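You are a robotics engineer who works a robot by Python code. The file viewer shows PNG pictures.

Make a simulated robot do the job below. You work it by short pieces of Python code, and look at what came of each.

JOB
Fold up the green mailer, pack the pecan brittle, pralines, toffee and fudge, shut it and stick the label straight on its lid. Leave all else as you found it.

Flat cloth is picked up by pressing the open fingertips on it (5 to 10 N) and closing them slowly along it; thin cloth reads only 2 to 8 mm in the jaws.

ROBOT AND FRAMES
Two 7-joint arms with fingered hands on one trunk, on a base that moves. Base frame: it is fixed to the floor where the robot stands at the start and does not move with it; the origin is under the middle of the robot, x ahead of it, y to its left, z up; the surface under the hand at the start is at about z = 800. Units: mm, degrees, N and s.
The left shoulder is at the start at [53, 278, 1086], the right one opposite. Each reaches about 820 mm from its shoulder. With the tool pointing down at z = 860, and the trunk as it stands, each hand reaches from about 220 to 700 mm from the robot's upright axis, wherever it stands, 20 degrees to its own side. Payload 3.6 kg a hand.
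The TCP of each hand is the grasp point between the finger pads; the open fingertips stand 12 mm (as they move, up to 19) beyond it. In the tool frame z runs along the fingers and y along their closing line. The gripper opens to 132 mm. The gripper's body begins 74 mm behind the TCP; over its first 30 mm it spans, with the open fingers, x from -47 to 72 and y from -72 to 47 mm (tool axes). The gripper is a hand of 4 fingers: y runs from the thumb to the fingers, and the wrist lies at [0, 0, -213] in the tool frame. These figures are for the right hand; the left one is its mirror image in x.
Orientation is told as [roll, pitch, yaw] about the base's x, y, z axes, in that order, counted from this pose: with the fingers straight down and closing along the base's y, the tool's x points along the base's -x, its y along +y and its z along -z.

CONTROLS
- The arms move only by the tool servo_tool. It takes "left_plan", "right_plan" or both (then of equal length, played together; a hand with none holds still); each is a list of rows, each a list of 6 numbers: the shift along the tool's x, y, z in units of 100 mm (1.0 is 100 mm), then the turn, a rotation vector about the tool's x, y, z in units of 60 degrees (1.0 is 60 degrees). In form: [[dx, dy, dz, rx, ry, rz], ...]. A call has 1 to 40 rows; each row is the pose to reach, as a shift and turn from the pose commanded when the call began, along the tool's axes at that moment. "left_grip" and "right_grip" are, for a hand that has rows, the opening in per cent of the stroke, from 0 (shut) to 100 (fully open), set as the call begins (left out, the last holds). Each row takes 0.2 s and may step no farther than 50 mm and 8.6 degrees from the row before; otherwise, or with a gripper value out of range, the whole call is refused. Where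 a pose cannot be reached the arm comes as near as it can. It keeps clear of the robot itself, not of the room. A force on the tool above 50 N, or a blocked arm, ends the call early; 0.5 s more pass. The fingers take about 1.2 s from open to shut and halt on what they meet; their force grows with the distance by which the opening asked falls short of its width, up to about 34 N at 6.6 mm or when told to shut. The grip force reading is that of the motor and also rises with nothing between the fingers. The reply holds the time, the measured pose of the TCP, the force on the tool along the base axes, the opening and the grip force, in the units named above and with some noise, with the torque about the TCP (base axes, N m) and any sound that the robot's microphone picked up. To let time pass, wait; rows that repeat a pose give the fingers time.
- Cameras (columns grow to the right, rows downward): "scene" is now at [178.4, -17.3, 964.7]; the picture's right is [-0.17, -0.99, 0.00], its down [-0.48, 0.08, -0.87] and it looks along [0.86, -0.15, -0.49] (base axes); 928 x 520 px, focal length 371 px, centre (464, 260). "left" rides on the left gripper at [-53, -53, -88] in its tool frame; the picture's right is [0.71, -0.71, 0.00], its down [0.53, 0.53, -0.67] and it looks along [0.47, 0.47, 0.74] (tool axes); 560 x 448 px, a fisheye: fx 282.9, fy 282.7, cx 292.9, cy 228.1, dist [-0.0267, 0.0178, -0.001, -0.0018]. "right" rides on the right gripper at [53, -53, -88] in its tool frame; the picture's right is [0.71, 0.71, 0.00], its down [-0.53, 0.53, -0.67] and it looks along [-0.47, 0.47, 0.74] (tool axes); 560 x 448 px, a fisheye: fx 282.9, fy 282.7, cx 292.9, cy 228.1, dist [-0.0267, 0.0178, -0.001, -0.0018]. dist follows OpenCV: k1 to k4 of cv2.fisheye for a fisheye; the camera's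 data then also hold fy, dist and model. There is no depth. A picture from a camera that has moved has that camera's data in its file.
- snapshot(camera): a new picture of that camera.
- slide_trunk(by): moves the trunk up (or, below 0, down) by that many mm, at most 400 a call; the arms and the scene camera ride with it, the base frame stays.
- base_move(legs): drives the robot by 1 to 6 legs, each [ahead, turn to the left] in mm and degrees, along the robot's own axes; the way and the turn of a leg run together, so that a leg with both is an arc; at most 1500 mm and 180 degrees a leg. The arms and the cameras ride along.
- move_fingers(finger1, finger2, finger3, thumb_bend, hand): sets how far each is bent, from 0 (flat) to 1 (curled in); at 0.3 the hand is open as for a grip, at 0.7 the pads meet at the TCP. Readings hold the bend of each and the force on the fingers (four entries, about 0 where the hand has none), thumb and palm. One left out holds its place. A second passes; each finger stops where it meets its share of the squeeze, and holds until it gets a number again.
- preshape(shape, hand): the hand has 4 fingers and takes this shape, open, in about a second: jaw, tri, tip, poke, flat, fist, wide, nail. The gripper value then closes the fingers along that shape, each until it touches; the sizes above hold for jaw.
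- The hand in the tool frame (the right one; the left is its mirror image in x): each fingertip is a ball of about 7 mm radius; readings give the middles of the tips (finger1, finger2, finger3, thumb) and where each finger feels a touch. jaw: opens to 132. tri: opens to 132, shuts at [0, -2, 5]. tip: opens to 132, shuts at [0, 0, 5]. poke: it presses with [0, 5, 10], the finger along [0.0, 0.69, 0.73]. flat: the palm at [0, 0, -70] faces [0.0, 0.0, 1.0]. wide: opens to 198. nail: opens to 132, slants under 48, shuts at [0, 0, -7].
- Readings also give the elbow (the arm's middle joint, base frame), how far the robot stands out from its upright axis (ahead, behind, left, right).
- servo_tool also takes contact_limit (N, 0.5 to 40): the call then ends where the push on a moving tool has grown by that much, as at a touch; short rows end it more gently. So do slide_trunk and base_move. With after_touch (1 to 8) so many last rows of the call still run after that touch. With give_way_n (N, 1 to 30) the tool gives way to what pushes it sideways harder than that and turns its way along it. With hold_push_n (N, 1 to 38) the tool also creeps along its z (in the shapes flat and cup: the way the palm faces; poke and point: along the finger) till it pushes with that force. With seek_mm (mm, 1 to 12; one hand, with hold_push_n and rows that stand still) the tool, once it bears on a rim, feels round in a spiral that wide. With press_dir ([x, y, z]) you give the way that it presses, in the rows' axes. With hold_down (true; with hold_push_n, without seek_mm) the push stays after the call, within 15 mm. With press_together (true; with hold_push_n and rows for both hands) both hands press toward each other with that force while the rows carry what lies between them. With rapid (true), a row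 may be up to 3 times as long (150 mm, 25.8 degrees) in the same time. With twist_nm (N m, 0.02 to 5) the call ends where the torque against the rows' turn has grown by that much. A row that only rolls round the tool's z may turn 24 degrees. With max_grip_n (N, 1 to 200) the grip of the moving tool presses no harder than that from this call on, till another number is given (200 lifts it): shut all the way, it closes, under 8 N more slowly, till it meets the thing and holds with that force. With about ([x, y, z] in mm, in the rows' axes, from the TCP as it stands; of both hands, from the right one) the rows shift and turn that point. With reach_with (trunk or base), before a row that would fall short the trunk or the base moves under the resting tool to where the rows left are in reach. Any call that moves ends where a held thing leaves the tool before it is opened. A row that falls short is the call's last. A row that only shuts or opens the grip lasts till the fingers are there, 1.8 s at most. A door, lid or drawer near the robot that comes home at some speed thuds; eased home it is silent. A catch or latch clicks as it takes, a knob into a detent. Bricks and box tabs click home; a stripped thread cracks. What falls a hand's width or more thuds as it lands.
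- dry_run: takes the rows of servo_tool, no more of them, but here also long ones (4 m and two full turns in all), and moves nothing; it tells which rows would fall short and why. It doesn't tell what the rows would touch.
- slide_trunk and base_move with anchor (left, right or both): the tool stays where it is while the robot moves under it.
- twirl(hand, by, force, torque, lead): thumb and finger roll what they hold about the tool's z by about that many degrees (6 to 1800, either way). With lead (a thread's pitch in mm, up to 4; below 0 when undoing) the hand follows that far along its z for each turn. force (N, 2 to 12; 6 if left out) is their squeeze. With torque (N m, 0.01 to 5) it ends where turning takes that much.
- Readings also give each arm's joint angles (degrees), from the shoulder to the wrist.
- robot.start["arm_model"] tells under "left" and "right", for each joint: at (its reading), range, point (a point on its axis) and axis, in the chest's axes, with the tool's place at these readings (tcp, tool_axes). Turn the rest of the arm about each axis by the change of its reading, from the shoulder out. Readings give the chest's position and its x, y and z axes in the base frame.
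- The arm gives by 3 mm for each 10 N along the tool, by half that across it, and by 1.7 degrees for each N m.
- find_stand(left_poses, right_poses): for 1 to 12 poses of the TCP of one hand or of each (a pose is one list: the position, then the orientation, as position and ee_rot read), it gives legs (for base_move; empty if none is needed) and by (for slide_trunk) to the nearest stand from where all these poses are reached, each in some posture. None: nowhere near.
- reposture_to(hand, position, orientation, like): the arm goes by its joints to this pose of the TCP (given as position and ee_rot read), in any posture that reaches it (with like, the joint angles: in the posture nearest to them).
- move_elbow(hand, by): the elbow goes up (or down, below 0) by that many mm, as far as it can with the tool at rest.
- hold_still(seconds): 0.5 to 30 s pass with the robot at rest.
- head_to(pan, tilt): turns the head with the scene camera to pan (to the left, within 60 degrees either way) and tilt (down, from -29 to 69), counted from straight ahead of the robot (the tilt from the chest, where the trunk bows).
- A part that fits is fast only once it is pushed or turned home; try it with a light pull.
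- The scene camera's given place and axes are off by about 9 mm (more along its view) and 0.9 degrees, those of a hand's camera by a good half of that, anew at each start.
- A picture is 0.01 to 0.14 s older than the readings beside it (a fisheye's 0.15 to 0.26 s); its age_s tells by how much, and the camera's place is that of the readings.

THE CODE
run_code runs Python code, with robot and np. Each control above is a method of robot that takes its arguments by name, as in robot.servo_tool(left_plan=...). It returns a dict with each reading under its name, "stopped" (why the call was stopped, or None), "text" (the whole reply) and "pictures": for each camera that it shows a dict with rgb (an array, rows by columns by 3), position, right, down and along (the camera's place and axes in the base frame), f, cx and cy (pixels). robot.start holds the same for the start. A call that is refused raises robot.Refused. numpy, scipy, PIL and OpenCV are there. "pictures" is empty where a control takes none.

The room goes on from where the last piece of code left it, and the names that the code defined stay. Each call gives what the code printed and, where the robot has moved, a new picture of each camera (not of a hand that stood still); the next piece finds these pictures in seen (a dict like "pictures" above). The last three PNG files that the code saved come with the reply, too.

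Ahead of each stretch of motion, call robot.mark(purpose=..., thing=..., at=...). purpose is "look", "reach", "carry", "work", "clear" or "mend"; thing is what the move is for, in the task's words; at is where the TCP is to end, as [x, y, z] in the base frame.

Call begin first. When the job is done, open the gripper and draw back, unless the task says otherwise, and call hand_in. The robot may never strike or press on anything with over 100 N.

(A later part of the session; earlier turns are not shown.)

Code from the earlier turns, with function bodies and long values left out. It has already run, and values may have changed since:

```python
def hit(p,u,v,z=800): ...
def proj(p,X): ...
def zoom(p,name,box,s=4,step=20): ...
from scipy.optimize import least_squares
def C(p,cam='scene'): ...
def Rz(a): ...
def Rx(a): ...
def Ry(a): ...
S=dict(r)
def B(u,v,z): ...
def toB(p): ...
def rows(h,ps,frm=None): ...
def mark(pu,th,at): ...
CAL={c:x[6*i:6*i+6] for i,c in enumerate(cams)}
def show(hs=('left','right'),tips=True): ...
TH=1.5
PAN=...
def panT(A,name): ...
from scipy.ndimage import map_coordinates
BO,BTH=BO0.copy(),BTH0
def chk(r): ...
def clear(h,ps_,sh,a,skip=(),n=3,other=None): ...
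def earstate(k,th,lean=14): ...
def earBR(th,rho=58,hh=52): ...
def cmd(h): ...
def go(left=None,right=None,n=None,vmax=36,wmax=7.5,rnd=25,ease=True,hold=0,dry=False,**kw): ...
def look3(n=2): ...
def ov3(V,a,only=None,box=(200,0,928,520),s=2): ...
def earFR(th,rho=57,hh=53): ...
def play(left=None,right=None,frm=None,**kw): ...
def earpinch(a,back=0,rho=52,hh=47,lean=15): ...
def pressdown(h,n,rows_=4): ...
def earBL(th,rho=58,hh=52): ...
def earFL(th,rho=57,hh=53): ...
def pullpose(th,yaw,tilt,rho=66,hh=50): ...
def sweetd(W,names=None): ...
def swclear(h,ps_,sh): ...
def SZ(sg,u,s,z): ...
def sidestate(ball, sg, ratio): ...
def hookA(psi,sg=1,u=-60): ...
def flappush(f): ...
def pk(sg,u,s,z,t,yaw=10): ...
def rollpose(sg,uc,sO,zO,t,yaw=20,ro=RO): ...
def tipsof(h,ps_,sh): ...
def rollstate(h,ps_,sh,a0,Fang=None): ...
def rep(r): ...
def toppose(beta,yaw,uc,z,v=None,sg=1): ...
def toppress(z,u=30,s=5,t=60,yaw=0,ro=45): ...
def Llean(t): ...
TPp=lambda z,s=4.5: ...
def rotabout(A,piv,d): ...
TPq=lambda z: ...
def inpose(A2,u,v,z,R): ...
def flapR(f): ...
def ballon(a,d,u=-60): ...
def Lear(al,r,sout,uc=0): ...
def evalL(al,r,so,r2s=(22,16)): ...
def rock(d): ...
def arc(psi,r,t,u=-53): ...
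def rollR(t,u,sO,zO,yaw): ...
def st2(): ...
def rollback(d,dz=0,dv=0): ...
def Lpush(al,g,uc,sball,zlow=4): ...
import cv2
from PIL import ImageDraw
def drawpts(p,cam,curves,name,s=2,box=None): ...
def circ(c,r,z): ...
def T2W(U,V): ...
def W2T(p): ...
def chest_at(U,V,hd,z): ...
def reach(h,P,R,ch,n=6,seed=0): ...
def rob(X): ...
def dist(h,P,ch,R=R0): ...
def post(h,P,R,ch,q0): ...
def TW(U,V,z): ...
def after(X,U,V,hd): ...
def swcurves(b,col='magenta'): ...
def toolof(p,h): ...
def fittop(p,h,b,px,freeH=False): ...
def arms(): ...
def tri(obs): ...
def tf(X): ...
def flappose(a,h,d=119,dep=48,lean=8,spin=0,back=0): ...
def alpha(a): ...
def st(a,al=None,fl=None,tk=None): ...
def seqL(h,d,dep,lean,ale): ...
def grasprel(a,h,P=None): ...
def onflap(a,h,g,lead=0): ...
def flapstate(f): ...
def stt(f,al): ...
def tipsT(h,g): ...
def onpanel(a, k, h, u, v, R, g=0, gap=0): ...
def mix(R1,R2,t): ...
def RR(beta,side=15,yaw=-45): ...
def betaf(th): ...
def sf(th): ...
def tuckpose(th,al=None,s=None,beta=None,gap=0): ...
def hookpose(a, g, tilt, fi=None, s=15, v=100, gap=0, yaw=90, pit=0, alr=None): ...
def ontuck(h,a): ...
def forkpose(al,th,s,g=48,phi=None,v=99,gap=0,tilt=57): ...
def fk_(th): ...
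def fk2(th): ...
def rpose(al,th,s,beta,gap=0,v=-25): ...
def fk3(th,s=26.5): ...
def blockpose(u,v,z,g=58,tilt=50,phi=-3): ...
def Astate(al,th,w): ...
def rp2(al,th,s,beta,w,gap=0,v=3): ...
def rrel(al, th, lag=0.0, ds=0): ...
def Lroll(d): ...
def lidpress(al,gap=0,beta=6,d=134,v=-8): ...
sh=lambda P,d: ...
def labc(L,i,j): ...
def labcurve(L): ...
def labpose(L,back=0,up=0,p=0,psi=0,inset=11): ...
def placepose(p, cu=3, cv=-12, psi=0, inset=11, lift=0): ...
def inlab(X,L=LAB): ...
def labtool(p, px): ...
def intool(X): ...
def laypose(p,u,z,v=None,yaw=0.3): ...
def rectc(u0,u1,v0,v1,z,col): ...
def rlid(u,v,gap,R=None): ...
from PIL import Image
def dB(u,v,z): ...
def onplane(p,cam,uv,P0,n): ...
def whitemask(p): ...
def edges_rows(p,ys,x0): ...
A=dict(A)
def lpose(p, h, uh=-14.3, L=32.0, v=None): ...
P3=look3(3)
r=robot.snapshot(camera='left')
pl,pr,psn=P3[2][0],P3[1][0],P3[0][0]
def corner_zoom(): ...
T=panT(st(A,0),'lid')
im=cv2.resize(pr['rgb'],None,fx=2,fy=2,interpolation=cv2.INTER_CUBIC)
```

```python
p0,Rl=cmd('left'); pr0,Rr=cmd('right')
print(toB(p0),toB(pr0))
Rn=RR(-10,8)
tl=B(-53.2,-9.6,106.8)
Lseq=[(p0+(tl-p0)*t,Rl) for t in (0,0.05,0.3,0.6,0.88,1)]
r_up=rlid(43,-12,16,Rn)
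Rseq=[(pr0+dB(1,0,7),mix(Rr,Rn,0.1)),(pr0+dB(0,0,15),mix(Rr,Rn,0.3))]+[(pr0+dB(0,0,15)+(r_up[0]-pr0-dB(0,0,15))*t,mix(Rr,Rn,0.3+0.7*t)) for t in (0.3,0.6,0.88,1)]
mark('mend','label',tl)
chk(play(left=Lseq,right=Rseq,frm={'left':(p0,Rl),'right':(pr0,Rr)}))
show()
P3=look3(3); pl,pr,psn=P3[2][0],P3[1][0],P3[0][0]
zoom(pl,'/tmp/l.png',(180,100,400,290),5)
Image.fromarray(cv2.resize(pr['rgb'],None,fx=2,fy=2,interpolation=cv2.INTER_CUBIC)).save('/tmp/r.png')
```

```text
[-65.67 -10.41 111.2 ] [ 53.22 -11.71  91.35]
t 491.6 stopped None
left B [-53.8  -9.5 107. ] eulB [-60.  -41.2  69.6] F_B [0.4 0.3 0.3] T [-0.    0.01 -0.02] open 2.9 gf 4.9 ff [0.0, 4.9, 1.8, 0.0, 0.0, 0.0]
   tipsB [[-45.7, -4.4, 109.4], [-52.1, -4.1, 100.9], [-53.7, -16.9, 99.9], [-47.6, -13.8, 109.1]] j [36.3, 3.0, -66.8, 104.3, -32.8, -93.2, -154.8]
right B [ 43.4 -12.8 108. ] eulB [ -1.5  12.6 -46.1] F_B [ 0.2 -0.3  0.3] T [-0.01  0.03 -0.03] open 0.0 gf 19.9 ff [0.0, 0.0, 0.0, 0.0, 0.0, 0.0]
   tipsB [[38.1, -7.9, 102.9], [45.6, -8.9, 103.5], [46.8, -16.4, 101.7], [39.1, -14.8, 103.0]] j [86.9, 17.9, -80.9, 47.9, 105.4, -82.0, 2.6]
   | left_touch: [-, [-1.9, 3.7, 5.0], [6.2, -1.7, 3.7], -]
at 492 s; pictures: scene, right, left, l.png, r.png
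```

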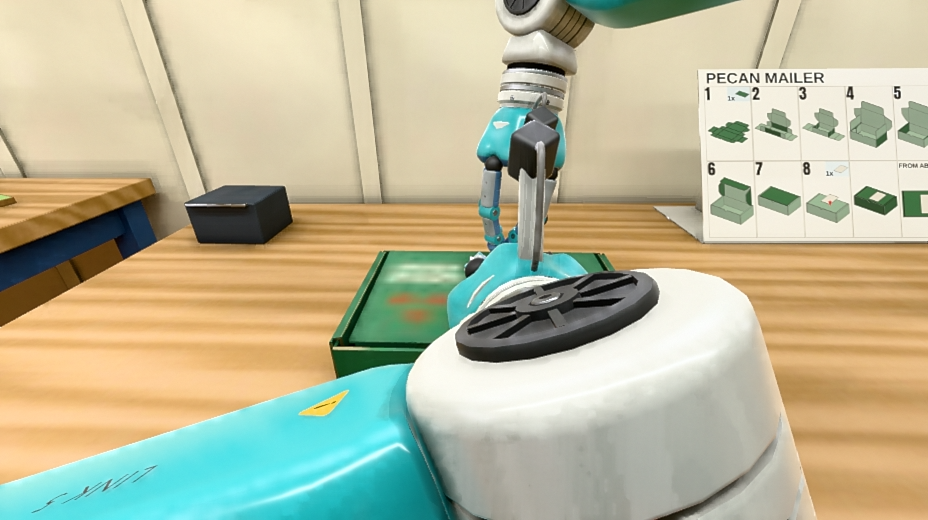

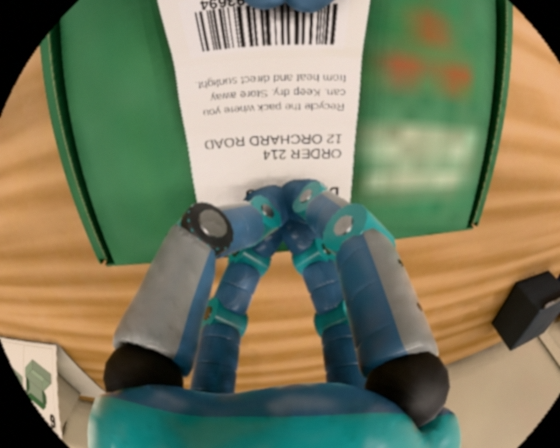

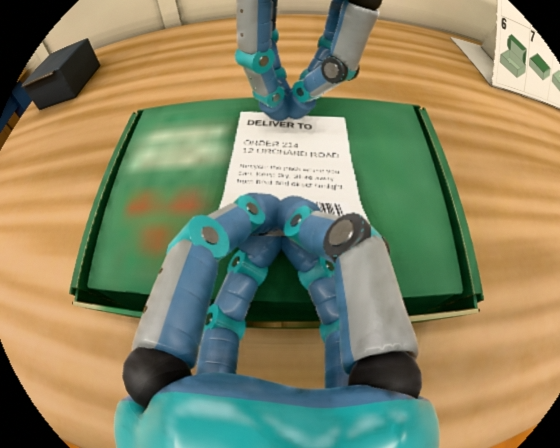

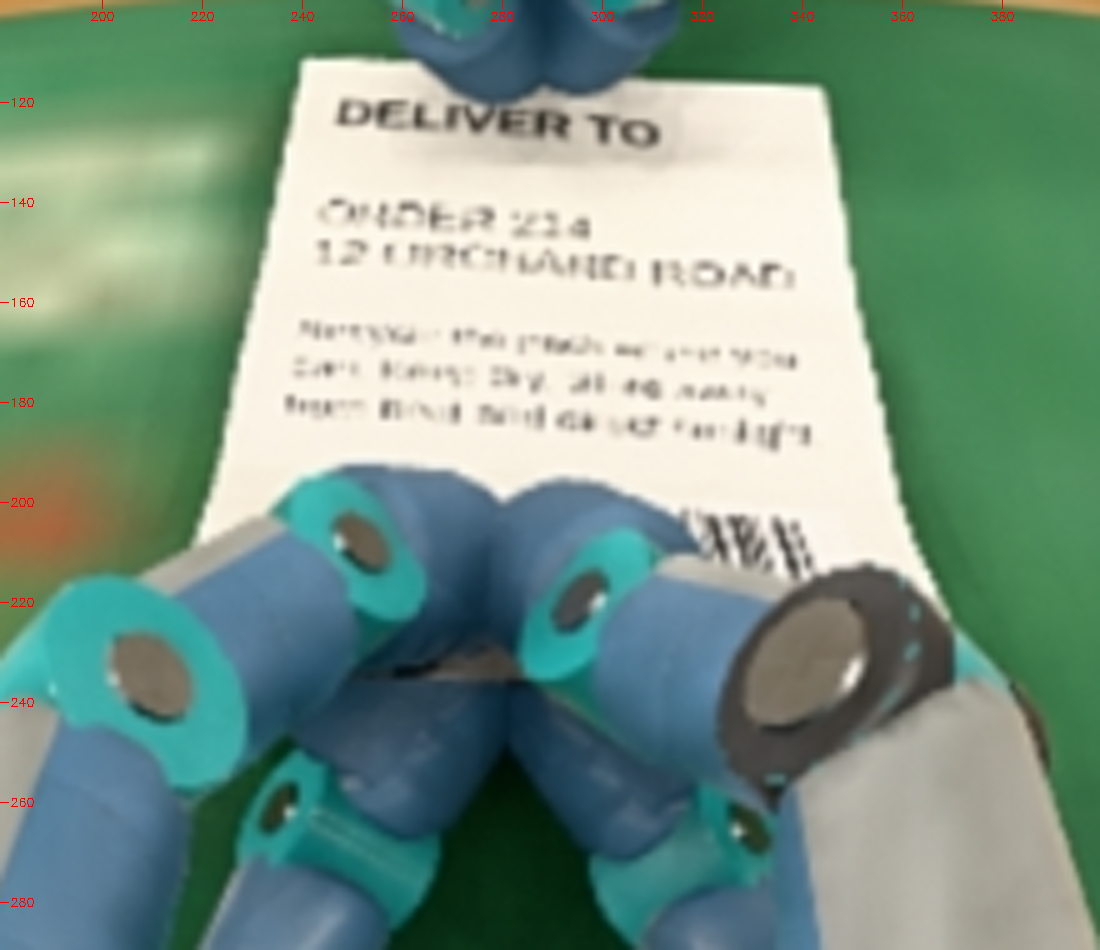

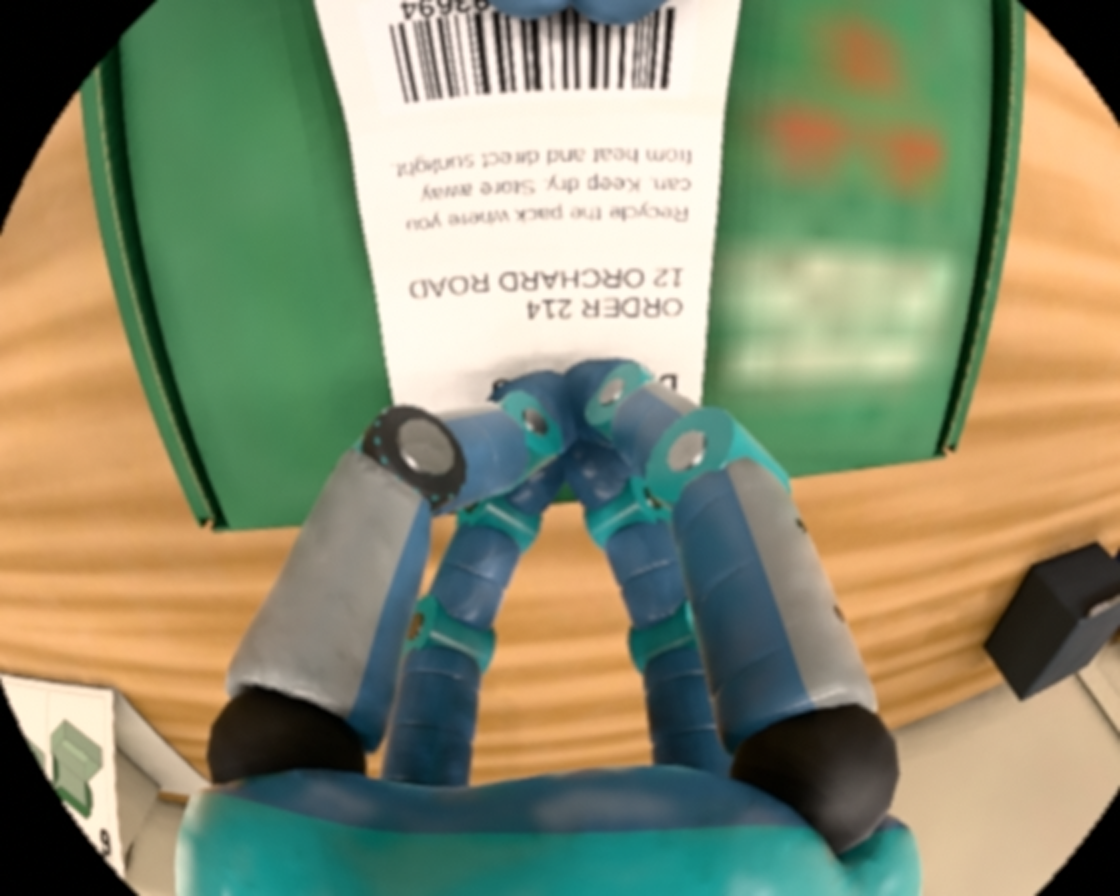

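```python
from scipy.spatial.transform import Rotation as Rot
def subedges(img,q,X,T,Nn,R=5,sign=1,mincon=25):
    # X points (base), T tangents, Nn outward normals; img scalar; edge = strongest fall (sign=1) outward
    uv=proj(q,X); tv=proj(q,X+T)-uv; nv=proj(q,X+Nn)-uv
    n=np.c_[tv[:,1],-tv[:,0]]; n/=np.linalg.norm(n,axis=1)[:,None]+1e-9; n*=np.sign((n*nv).sum(1))[:,None]
    ts=np.arange(-R-2,R+2.01,0.25); xy=uv[:,None]+n[:,None]*ts[None,:,None]-0.5
    ins=(xy[...,0].min(1)>1)&(xy[...,1].min(1)>1)&(xy[...,0].max(1)<img.shape[1]-2)&(xy[...,1].max(1)<img.shape[0]-2)
    g=map_coordinates(img,[xy[...,1],xy[...,0]],order=1)
    return uv,n,ts,xy,ins,g
def camadj(q,x):
    q=dict(q); Rm=Rot.from_rotvec(np.radians(x[3:])).as_matrix()
    q['position']=np.array(q['position'])+x[:3]
    for k in('right','down','along'): q[k]=Rm@np.array(q[k])
    return q
def lidcal(p,cam,R=7,verbose=True):
    q0=C(p,cam); rgb=p['rgb'].astype(float); G=rgb[...,1]; x=np.zeros(6)
    X=[];T=[];N=[];K=[]
    for u in np.arange(-68,80,5):
        for s in(1,-1): X.append(B(u,s*115.3,78.2));T.append(dB(1,0,0));N.append(dB(0,s,0));K.append(0)
    for v in np.arange(-110,111,5):
        X.append(B(82.8,v,78.2));T.append(dB(0,1,0));N.append(dB(1,0,0));K.append(1)
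    X,T,N,K=map(np.array,(X,T,N,K))
    for it in range(4):
        q=camadj(q0,x); rr=max(2,R*0.6**it)
        uv,n,ts,xy,ins,g=subedges(G,q,X,T,N,rr)
        ch=[map_coordinates(rgb[...,c],[xy[...,1],xy[...,0]],order=1) for c in range(3)]
        idx=[];tg=[]
        for j in np.where(ins)[0]:
            r_,g_,b_=[c[j] for c in ch]; lidc=(g_>r_+20)&(g_>b_+15)&(g_>60)
            if not lidc[:4].all(): continue
            if K[j]==0:
                m=g_.argmin()
                if g_[m]>0.55*g_[:4].mean(): continue
                th=(g_[:4].mean()+g_[m])/2; c=np.where((g_[:-1]>th)&(g_[1:]<=th))[0]
                if len(c)<1: continue
                c=c[0]; t=ts[c]+0.25*(g_[c]-th)/(g_[c]-g_[c+1])
            else:
                if not (r_[-4:]>g_[-4:]+15).all(): continue
                th=(r_[:4].mean()+r_[-4:].mean())/2; c=np.where((r_[:-1]<th)&(r_[1:]>=th))[0]
                if len(c)!=1: continue
                c=c[0]; t=ts[c]+0.25*(th-r_[c])/(r_[c+1]-r_[c])
            idx.append(j); tg.append(uv[j]+n[j]*t)
        idx=np.array(idx); tg=np.array(tg); nn=n[idx]
        f=lambda x:np.r_[((proj(camadj(q0,x),X[idx])-tg)*nn).sum(1),x[:3]/3,x[3:]/0.5]
        s=least_squares(f,x,loss='cauchy',f_scale=0.8); x=s.x
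    if verbose: print(cam,'adj B',(Rz(-BTH)@x[:3]).round(1),(Rz(-BTH)@x[3:]).round(2),'n',[int((K[idx]==k).sum()) for k in(0,1)],'med',np.median(np.abs(s.fun[:-6])).round(2))
    return camadj(q0,x)
LW,LS=76.2,37.8
def labpts(x,s,w):
    # x: far-edge centre u,v,z, yaw, roll, slopes of far, middle, near strip; s from the far edge, w to the left
    s=np.asarray(s,float); w=np.asarray(w,float); a=np.radians(x[5:8])
    seg=np.clip(s[:,None]-np.arange(3)*LS,0,LS); seg[:,0]+=np.minimum(s,0); seg[:,2]+=np.maximum(s-3*LS,0)
    L=np.c_[-(seg*np.cos(a)).sum(1),w,(seg*np.sin(a)).sum(1)]
    return B(*x[:3])+L@(Rz(BTH+x[3])@Rx(x[4])).T
def labfit(pq,x0,R=9,prior=None,near=False,fixed=()):
    ss=np.arange(2,3*LS-1,3.); ws=np.arange(-35,36,3.)
    s=np.r_[ss,ss,0*ws]; w=np.r_[0*ss+LW/2,0*ss-LW/2,ws]; ds=np.r_[0*ss+1,0*ss+1,0*ws]; dw=np.r_[0*ss,0*ss,0*ws+1]; ns=np.r_[0*ss,0*ss,0*ws-1]; nw=np.r_[0*ss+1,0*ss-1,0*ws]
    if near: s=np.r_[s,0*ws+3*LS]; w=np.r_[w,ws]; ds=np.r_[ds,0*ws]; dw=np.r_[dw,0*ws+1]; ns=np.r_[ns,0*ws+1]; nw=np.r_[nw,0*ws]
    x=np.array(x0,float); x00=x.copy(); pw=np.array(prior or [20,20,3,10,10,20,20,20],float)
    for it in range(5):
        M=[]; rr=max(2,R*0.65**it); X=labpts(x,s,w)
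        for p,q in pq:
            rgb=p['rgb'].astype(float)
            uv,n,ts,xy,ins,g=subedges(rgb[...,0],q,X,labpts(x,s+ds,w+dw)-X,labpts(x,s+ns,w+nw)-X,rr)
            gg=map_coordinates(rgb[...,1],[xy[...,1],xy[...,0]],order=1); bb=map_coordinates(rgb[...,2],[xy[...,1],xy[...,0]],order=1)
            idx=[];tg=[]
            for j in np.where(ins)[0]:
                if g[j,:4].mean()<170 or bb[j,:4].mean()<150 or not (gg[j,-4:].mean()>g[j,-4:].mean()+12 and gg[j,-4:].mean()>bb[j,-4:].mean()+12 and g[j,-4:].mean()<150): continue
                th=(g[j,:4].mean()+g[j,-4:].mean())/2; c=np.where((g[j,:-1]>th)&(g[j,1:]<=th))[0]
                if len(c)!=1: continue
                c=c[0]; idx.append(j); tg.append(uv[j]+n[j]*(ts[c]+0.25*(g[j,c]-th)/(g[j,c]-g[j,c+1])))
            M.append((q,np.array(idx,int),np.array(tg).reshape(-1,2),n[idx]))
        def f(x):
            X=labpts(x,s,w)
            return np.r_[np.concatenate([((proj(q,X[idx])-tg)*n).sum(1) for q,idx,tg,n in M]),(x-x00)/pw]
        so=least_squares(f,x,loss='cauchy',f_scale=0.8); x=so.x
    print('far edge',x[:3].round(1),'yaw',x[3].round(2),'roll',x[4].round(1),'slopes',x[5:].round(1),'n',[len(m[1]) for m in M],'med',np.median(np.abs(so.fun[:-8])).round(2))
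    print('  centreline',[toB(P).round(1).tolist() for P in labpts(x,[0,LS,2*LS,3*LS],[0,0,0,0])])
    return x
def labdraw(pq,x,name):
    ims=[]
    for p,q in pq:
        im=Image.fromarray(p['rgb']).resize((p['rgb'].shape[1]*2,p['rgb'].shape[0]*2),Image.LANCZOS); d=ImageDraw.Draw(im)
        t=np.linspace(0,1,30)
        for s_,w_ in [(t*3*LS,0*t+LW/2),(t*3*LS,0*t-LW/2)]+[(0*t+k*LS,(t-.5)*LW) for k in range(4)]:
            d.line([tuple(a) for a in proj(q,labpts(x,s_,w_))*2],fill=(255,0,255))
        d.line([tuple(a) for a in proj(q,rectc(-72.9,82.8,-115.3,115.3,78.2,0)[0][0])*2],fill=(255,255,0))
        ims.append(np.array(im)[:700,100:1050])
    Image.fromarray(np.hstack(ims)).save(name)
ql=lidcal(pl,'left'); qr=lidcal(pr,'right')
xl=labfit([(pl,ql),(pr,qr)],[61,-14,79,-2,2,5,10,30])
labdraw([(pl,ql),(pr,qr)],xl,'/tmp/fit.png')
```

```text
left adj B [5.4 1.3 4.4] [-0.12  1.61  0.14] n [60, 34] med 0.09
right adj B [8.7 1.3 0.3] [-0.01  1.71  0.21] n [58, 16] med 0.07
far edge [ 56.5 -15.3  82.4] yaw -0.42 roll 5.2 slopes [ 1.7  9.7 29.7] n [73, 64] med 0.44
  centreline [[56.5, -15.3, 82.4], [18.7, -15.2, 83.5], [-18.5, -15.5, 89.8], [-51.4, -17.0, 108.5]]
at 492 s; pictures: fit.png
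```

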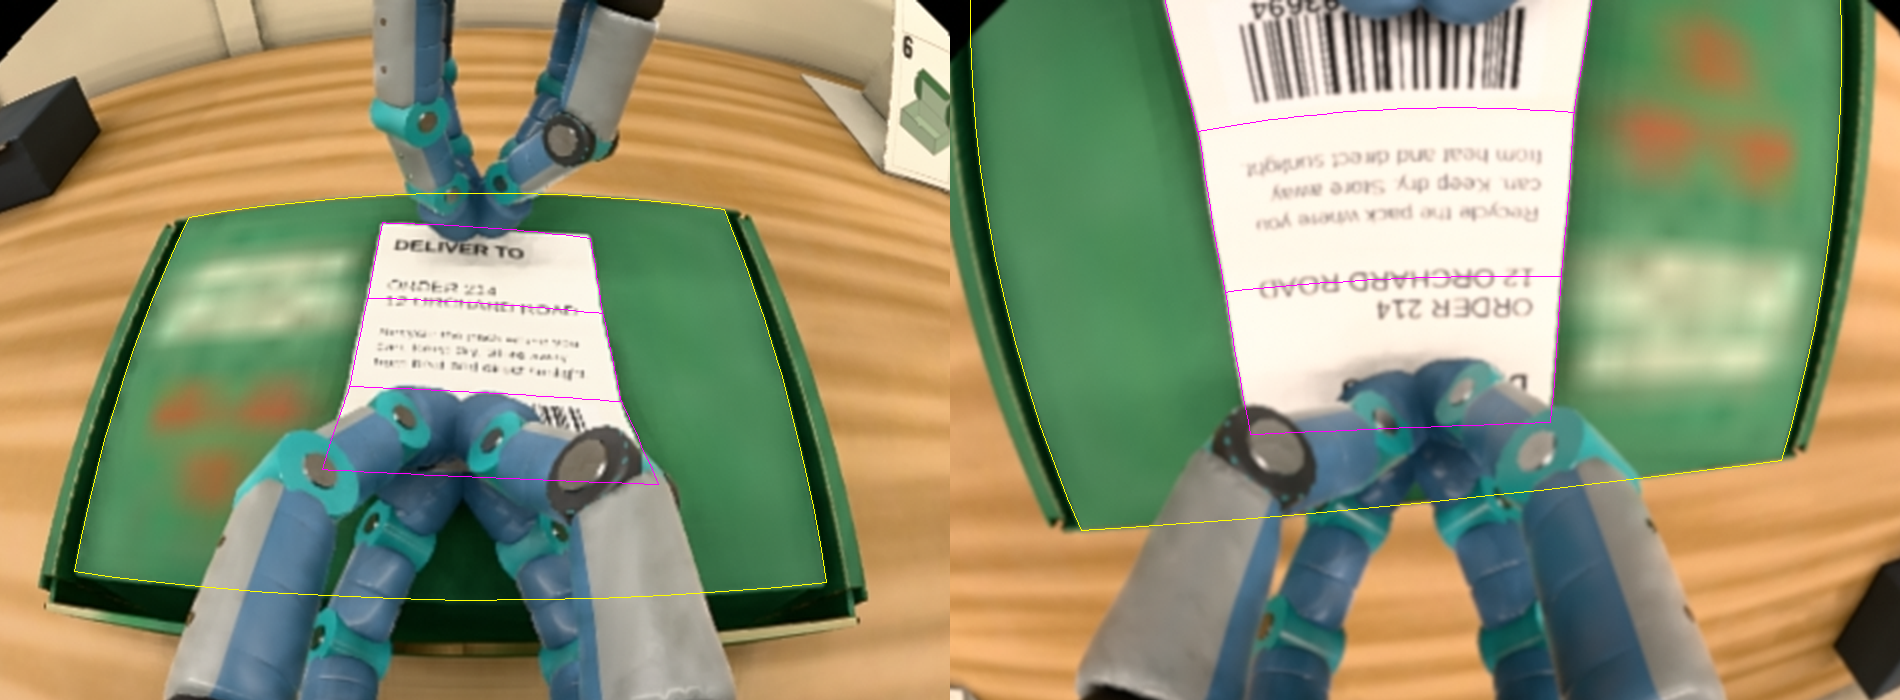

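```python
p0,Rl=cmd('left'); pr0,Rr=cmd('right')
print(toB(p0),toB(pr0))
def rotB(axis,deg): return Rz(BTH)@{'u':Rx,'v':Ry,'z':Rz}[axis](deg)@Rz(-BTH)
pin=p0+Rl@np.array([0,0,5.])
def lstep(t):
    Rm=rotB('z',0.3*t)@rotB('u',-5.0*t); R=Rm@Rl
    return (pin+dB(4.0,4.5,-0.3)*t-R@np.array([0,0,5.]),R)
Lseq=[lstep(t) for t in (0.3,0.7,1,1)]
rt=rlid(38,-13.5,5,Rn)
Rseq=[(pr0+(rt[0]-pr0)*np.array([t,t,tz]),Rn) for t,tz in ((0.3,0.05),(0.7,0.3),(1,0.7),(1,1))]
print(clear('left',Lseq[-1],2,st(A,0),n=2),[c for c in clear('right',rt,0,st(A,0),n=30,other=('left',Lseq[-1],2)) if c[1]=='other'])
mark('work','label',rlid(38,-13.5,0,Rn)[0])
chk(play(left=Lseq,right=Rseq,frm={'left':(p0,Rl),'right':(pr0,Rr)}))
LC=Lseq[-1]
P3=look3(3); pl,pr,psn=P3[2][0],P3[1][0],P3[0][0]
ql=lidcal(pl,'left'); qr=lidcal(pr,'right')
xl=labfit([(pl,ql),(pr,qr)],[60,-13,79.5,0,1,1,10,30])
labdraw([(pl,ql),(pr,qr)],xl,'/tmp/fit.png')
show()
```

```text
[-53.76  -9.49 107.  ] [ 43.43 -12.8  108.  ]
[(6.7, 'lid', 'f1l1'), (6.9, 'tuck', 'f1l1')] [(51.3, 'other', 'cam')]
left adj B [5.1 0.8 4.3] [-0.12  1.57  0.05] n [60, 29] med 0.08
right adj B [ 9.6  1.9 -0.1] [0.02 1.71 0.18] n [58, 19] med 0.05
far edge [60.3 -8.6 80.3] yaw 1.61 roll 2.6 slopes [ 0.7 13.  30. ] n [70, 60] med 0.44
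  centreline [[60.3, -8.6, 80.3], [22.5, -9.7, 80.7], [-14.3, -11.1, 89.2], [-47.0, -12.9, 108.1]]
t 492.9 stopped None
left B [-50.   -4.5 106.3] eulB [-62.1 -36.7  71.5] F_B [ 0.1 -0.2 -0.4] T [0.   0.   0.03] open 2.5 gf 5.1 ff [0.1, 5.1, 1.9, 0.0, 0.0, 0.0]
   tipsB [[-42.0, 0.9, 108.3], [-48.5, 0.4, 99.8], [-49.9, -12.5, 99.9], [-43.8, -8.5, 108.8]] j [34.9, 4.3, -65.5, 105.6, -32.7, -90.6, -151.3]
right B [ 37.4 -14.2  96.6] eulB [ -1.5  12.6 -46.1] F_B [ 0.1  0.2 -0.6] T [ 0.02  0.01 -0.04] open 0.0 gf 20.3 ff [0.1, 0.0, 0.1, 0.0, 0.0, 0.0]
   tipsB [[32.1, -9.4, 91.5], [39.6, -10.3, 92.1], [40.7, -17.9, 90.3], [33.1, -16.3, 91.6]] j [85.7, 18.5, -81.2, 50.0, 104.5, -80.7, 3.7]
   | left_touch: [-, [-1.9, 4.6, 5.0], [5.4, -1.5, 4.8], -]
at 493 s; pictures: scene, right, left, fit.png
```

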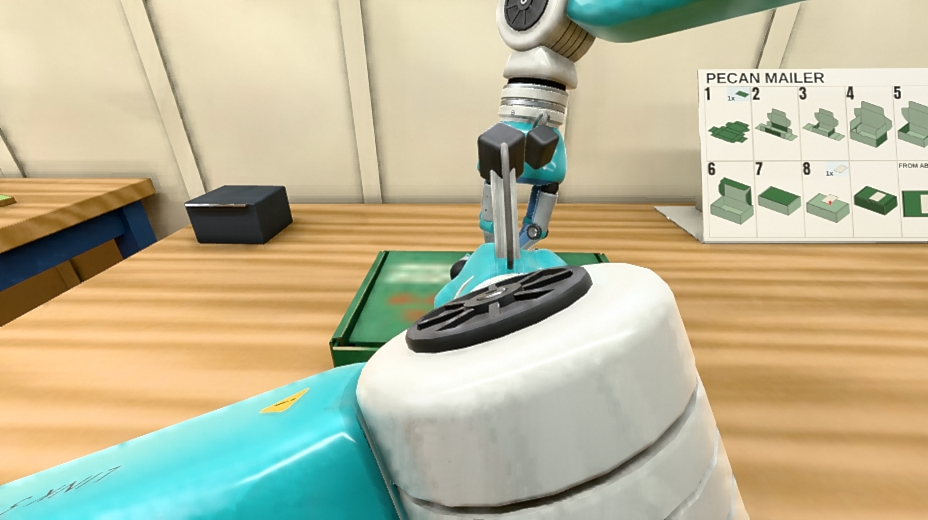

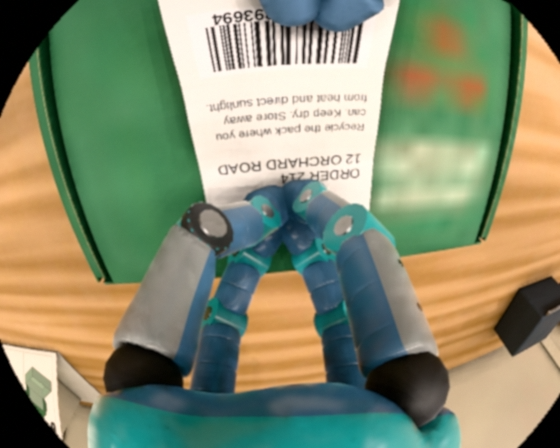

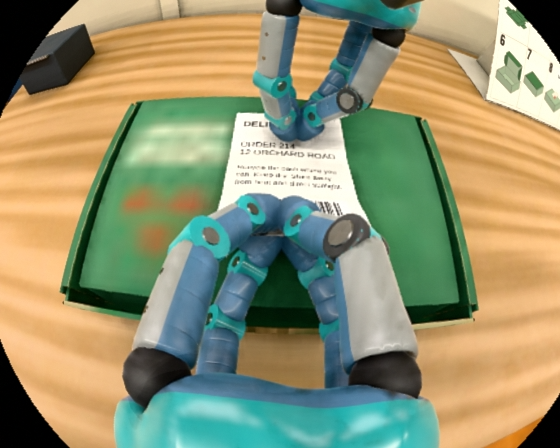

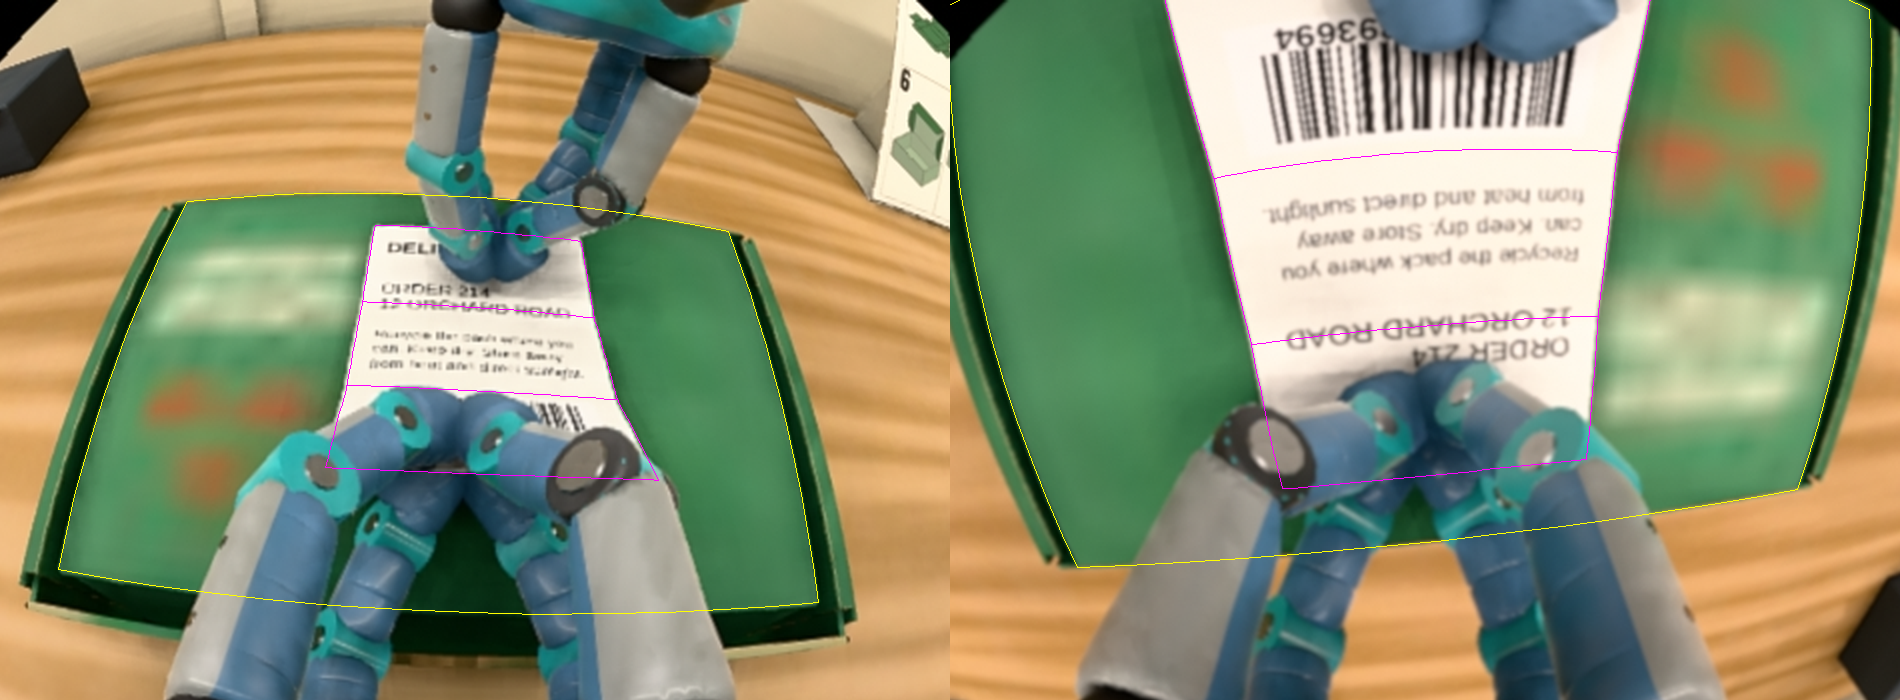

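```python
p0,Rl=LC; pr0,Rr=rt
pin=p0+Rl@np.array([0,0,5.])
def lstep(t):
    R=rotB('z',-1.7*t)@rotB('u',-1.2*t)@Rl
    return (pin+dB(0.3,0.5,0)*t-R@np.array([0,0,5.]),R)
Lseq=[lstep(t) for t in (0.6,1)]
rt2=rlid(38,-12.5,4,Rn)
chk(play(left=Lseq,right=[((pr0+rt2[0])/2,Rn),rt2],frm={'left':LC,'right':rt})); LC=Lseq[-1]
pressdown('right',10,4)
show()
P3=look3(3); pl,pr,psn=P3[2][0],P3[1][0],P3[0][0]
ql=lidcal(pl,'left'); qr=lidcal(pr,'right')
xl=labfit([(pl,ql),(pr,qr)],[60,-11,79,0,0,0,13,30])
labdraw([(pl,ql),(pr,qr)],xl,'/tmp/fit.png')
```

```text
t 495.1 stopped None
left B [-50.1  -4.7 107. ] eulB [-62.6 -35.5  70. ] F_B [ 0.7 -0.7 -0.2] T [-0.03 -0.02  0.01] open 2.4 gf 5.7 ff [0.0, 6.2, 2.1, 0.1, 0.0, 0.0]
   tipsB [[-41.9, 0.5, 108.8], [-48.4, -0.1, 100.4], [-48.3, -11.4, 100.7], [-44.0, -8.9, 109.6]] j [34.8, 5.5, -65.3, 106.7, -31.5, -88.5, -151.1]
right B [ 39.6 -13.   93.8] eulB [ -1.4  12.5 -46.1] F_B [-0.9 -1.8  9.1] T [ 0.02  0.01 -0.01] open 0.0 gf 20.3 ff [0.0, 0.0, 0.1, 0.1, 0.0, 0.0]
   tipsB [[34.3, -8.1, 88.6], [41.5, -9.3, 88.4], [42.9, -16.7, 87.5], [35.3, -15.1, 88.8]] j [85.4, 17.8, -81.1, 48.9, 104.2, -80.5, 3.2]
   | left_mean force: [1.03, -0.24, -0.11] | left_touch: [-, [-2.5, 4.2, 5.7], [5.3, -0.6, 4.6], -] | right_mean force: [-0.81, -0.88, 7.91]
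left adj B [4.6 1.2 2.6] [-0.08  1.63  0.04] n [60, 29] med 0.09
right adj B [8.7 1.8 1. ] [-0.04  1.63  0.29] n [57, 18] med 0.04
far edge [ 58.5 -11.5  81.7] yaw 0.74 roll 0.4 slopes [-2.  18.3 28. ] n [68, 59] med 0.34
  centreline [[58.5, -11.5, 81.7], [20.8, -11.9, 80.4], [-15.1, -12.5, 92.2], [-48.5, -13.0, 110.0]]
at 495 s; pictures: scene, right, fit.png
```

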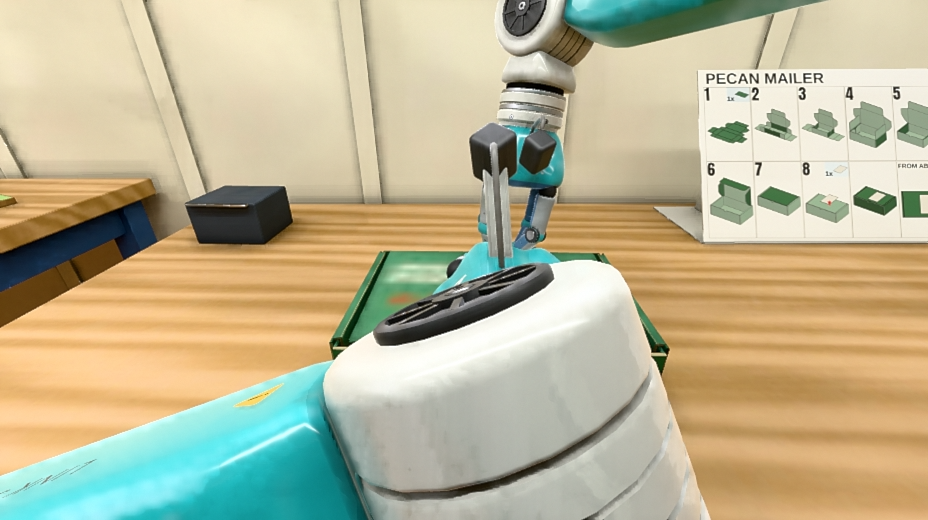

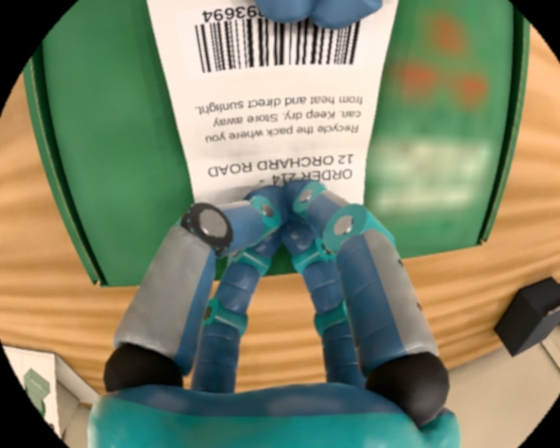

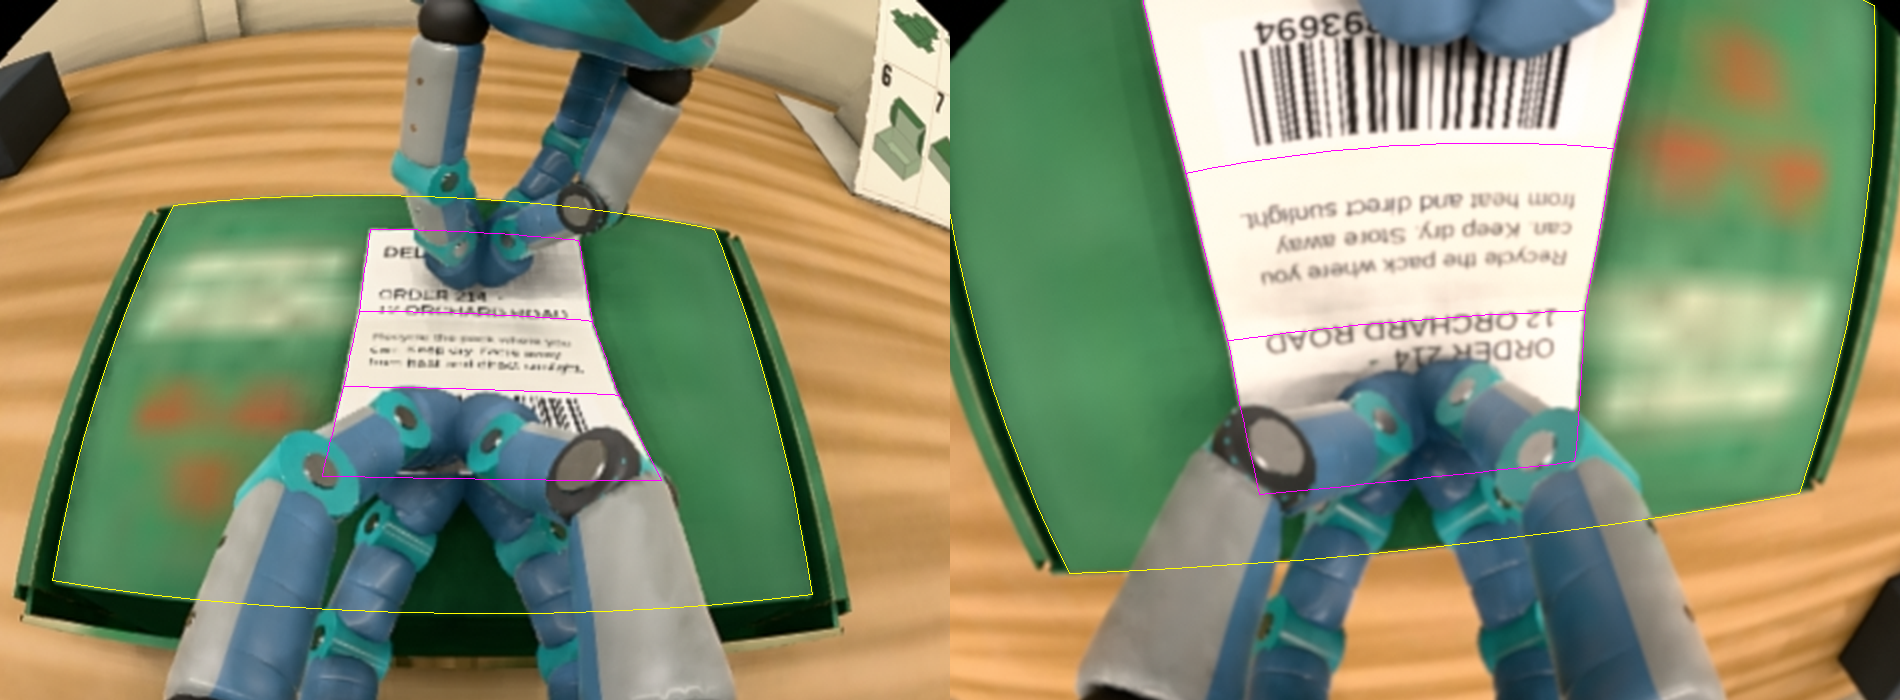

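```python
p0,Rl=LC
H1=B(-17.1,-10,87.7)
def lstep(t,dp=14):
    Rm=rotB('v',dp*t); return (H1+dB(-1.9*(1-(1-t)**2),0,-10.3*t)+Rm@(p0-H1),Rm@Rl)
L2=[lstep(t) for t in (0.2,0.5,0.8,1)]
print(toB(L2[-1][0]),Rz(-BTH)@L2[-1][1][:,2],clear('left',L2[-1],2,st(A,0),n=2),clear('left',L2[-1],14,st(A,0),n=2))
print(robot.dry_run(left_plan=rows('left',L2,LC))['text'][:200])
pr0,Rr=cmd('right')
print('now',[c for c in clear('right',(pr0,Rr),0,st(A,0),n=30,other=('left',L2[-1],2)) if c[1]=='other'])
for be,sd,yw in [(-10,8,-45),(-10,20,-45),(-14,20,-45),(-18,12,-45),(-10,20,-25),(-10,14,-15),(-10,14,0),(-6,14,15)]:
    for uu_ in (8,2):
        rp=rlid(uu_,-12.5,0,RR(be,sd,yw))
        c=[c for c in clear('right',rp,0,st(A,0),n=30,other=('left',L2[-1],14)) if c[1]=='other']
        cl=clear('right',rp,0,st(A,0),n=1,skip=[('tip','lid'),('f0l2','lid'),('f1l2','lid'),('f2l2','lid'),('f3l2','lid')])
        print(be,sd,yw,uu_,c,cl,robot.dry_run(right_plan=rows('right',[rp],(pr0,Rr)))['text'].split('\n')[0][:150] if uu_==8 else '')
print([ (j['at'],j['range']) for j in robot.start['arm_model']['right']['joints']] if 'joints' in robot.start['arm_model']['right'] else robot.start['arm_model']['right'])
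```

```text
[-45.8   -4.17 103.66] [ 0.81 -0.06 -0.59] [(7.6, 'lid', 'f1l2'), (9.2, 'tuck', 'f1l1')] [(2.3, 'lid', 'f1l2'), (3.5, 'tuck', 'f1l1')]
every row is in reach
left fingertips at the last pose, as now bent (base frame): [[392.0, -55.0, 904.0], [384.0, -54.0, 898.0], [381.0, -65.0, 898.0], [388.0, -64.0, 905.0]]
now [(27.8, 'other', 'cam')]
-10 8 -45 8 [(9.0, 'other', 'cam')] [(13.3, 'lid', 'f2l1')] every row is in reach
-10 8 -45 2 [(6.9, 'other', 'cam')] [(13.3, 'lid', 'f2l1')] 
-10 20 -45 8 [(17.6, 'other', 'f0l1')] [(10.1, 'lid', 'f2l1')] every row is in reach
-10 20 -45 2 [(12.2, 'other', 'f0l1')] [(10.1, 'lid', 'f2l1')] 
-14 20 -45 8 [(19.5, 'other', 'f0l1')] [(9.1, 'lid', 'f2l1')] every row is in reach
-14 20 -45 2 [(14.0, 'other', 'f0l1')] [(9.1, 'lid', 'f2l1')] 
-18 12 -45 8 [(19.9, 'other', 'f0l1')] [(10.2, 'lid', 'f2l1')] every row is in reach
-18 12 -45 2 [(14.1, 'other', 'f0l1')] [(10.2, 'lid', 'f2l1')] 
-10 20 -25 8 [(9.9, 'other', 'f0l1')] [(11.1, 'lid', 'f2l1')] every row is in reach
-10 20 -25 2 [(4.5, 'other', 'f0l1')] [(11.1, 'lid', 'f2l1')] 
-10 14 -15 8 [(7.1, 'other', 'f0l1')] [(12.8, 'lid', 'f2l1')] every row is in reach
-10 14 -15 2 [(1.8, 'other', 'f0l1')] [(12.8, 'lid', 'f2l1')] 
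-10 14 0 8 [(4.0, 'other', 'f0l1')] [(12.6, 'lid', 'f3l1')] every row is in reach
-10 14 0 2 [(-1.8, 'other', 'f0l1')] [(12.6, 'lid', 'f3l1')] 
-6 14 15 8 [(3.6, 'other', 'f0l1')] [(12.5, 'lid', 'f3l1')] every row is in reach
-6 14 15 2 [(-1.7, 'other', 'f0l1')] [(12.5, 'lid', 'f3l1')] 
{'at': [78.41, 47.69, -42.21, 90.01, 85.68, -115.21, -34.34], 'range': [[-66.0, 170.0], [-23.0, 147.0], [-147.0, 147.0], [2.0, 144.0], [-164.0, 164.0], [-115.0, 115.0], [-172.0, 172.0]], 'point': [[18.8, -214.6, 1.4], [38.5, -277.9, 16.8], [117.5, -328.0, 15.5], [315.9, -423.3, 25.6], [384.9, -370.1, 67.3], [479.4, -223.7, 156.8], [482.9, -223.7, 102.0]], 'axis': [[-0.0003, -0.9553, 0.2955], [-0.1999, -0.2895, -0.9361], [0.8441, -0.536, -0.0145], [-0.2342, -0.3929, 0.8893], [0.4822, 0.7473, 0.4572], [0.8241, -0.564, 0.0526], [0.0634, -0.0004, -0.998]], 'slides': [False, False, False, False, False, False, False], 'tcp': [492.9, -223.8, -55.6], 'tool_axes': [[-0.998, -0.0002, -0.0634], [-0.0001, 1.0, -0.0004], [0.0634, -0.0004, -0.998]]}
at 495 s; pictures: scene
```

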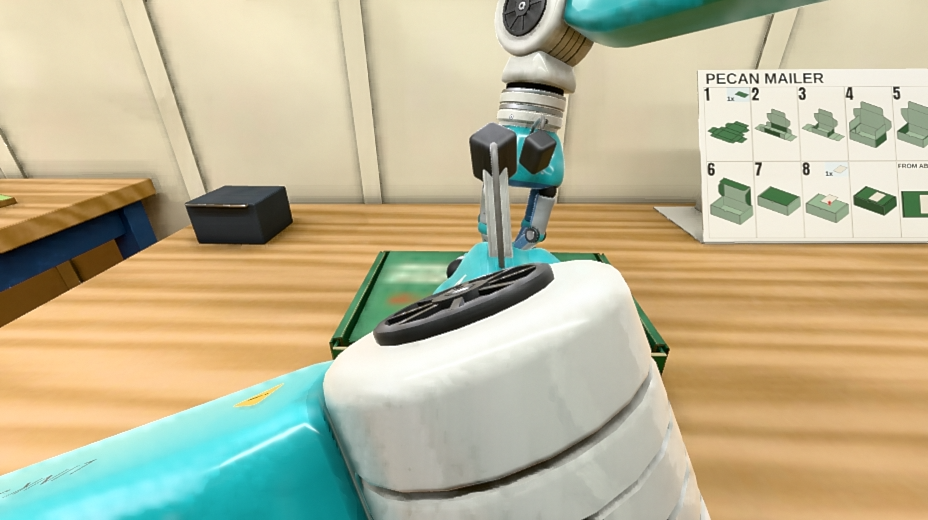

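```python
mark('work','label',L2[-1][0])
chk(play(left=L2,frm={'left':LC})); LC=L2[-1]
show()
def lookfit(x0,near=False,cams=('left','right'),prior=None):
    global P3,pl,pr,psn,ql,qr,xl
    P3=look3(3); pl,pr,psn=P3[2][0],P3[1][0],P3[0][0]; pq=[]
    if 'left' in cams: ql=lidcal(pl,'left'); pq.append((pl,ql))
    if 'right' in cams: qr=lidcal(pr,'right'); pq.append((pr,qr))
    xl=labfit(pq,x0,near=near,prior=prior); labdraw(pq,xl,'/tmp/fit.png')
lookfit([59,-11.5,80,0.7,0,0,2,42])
```

```text
t 497.2 stopped None
left B [-44.9  -5.2 103.8] eulB [-47.8 -29.5  61.8] F_B [-2.  -1.   1.4] T [0.01 0.01 0.03] open 3.5 gf 5.9 ff [0.0, 8.0, 0.0, 0.0, 0.1, 0.1]
   tipsB [[-38.5, -0.1, 104.2], [-44.8, -0.6, 97.0], [-44.8, -12.3, 97.7], [-37.6, -9.1, 105.9]] j [39.0, 4.3, -58.6, 107.1, -14.3, -95.0, -155.2]
right B [ 39.5 -13.   93.8] eulB [ -1.4  12.5 -46.1] F_B [-0.2 -0.7  9.4] T [-0.05 -0.04  0.01] open 0.0 gf 20.4 ff [0.1, 0.0, 0.1, 0.0, 0.1, 0.1]
   tipsB [[34.2, -8.2, 88.6], [41.4, -9.3, 88.4], [42.8, -16.7, 87.5], [35.2, -15.1, 88.8]] j [85.4, 17.9, -81.1, 48.9, 104.2, -80.5, 3.2]
   | left_touch: [-, [-2.4, 4.4, 7.0], -, -]
left adj B [5.3 0.1 3.8] [0.01 1.59 0.03] n [60, 27] med 0.08
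right adj B [8.6 1.8 1. ] [-0.05  1.64  0.3 ] n [57, 18] med 0.05
far edge [ 60.8 -11.1  79.8] yaw 0.7 roll -0.4 slopes [-0.5  1.9 46.7] n [66, 59] med 0.36
  centreline [[60.8, -11.1, 79.8], [23.0, -11.6, 79.5], [-14.8, -12.1, 80.7], [-40.7, -12.2, 108.3]]
at 497 s; pictures: scene, left, fit.png
```

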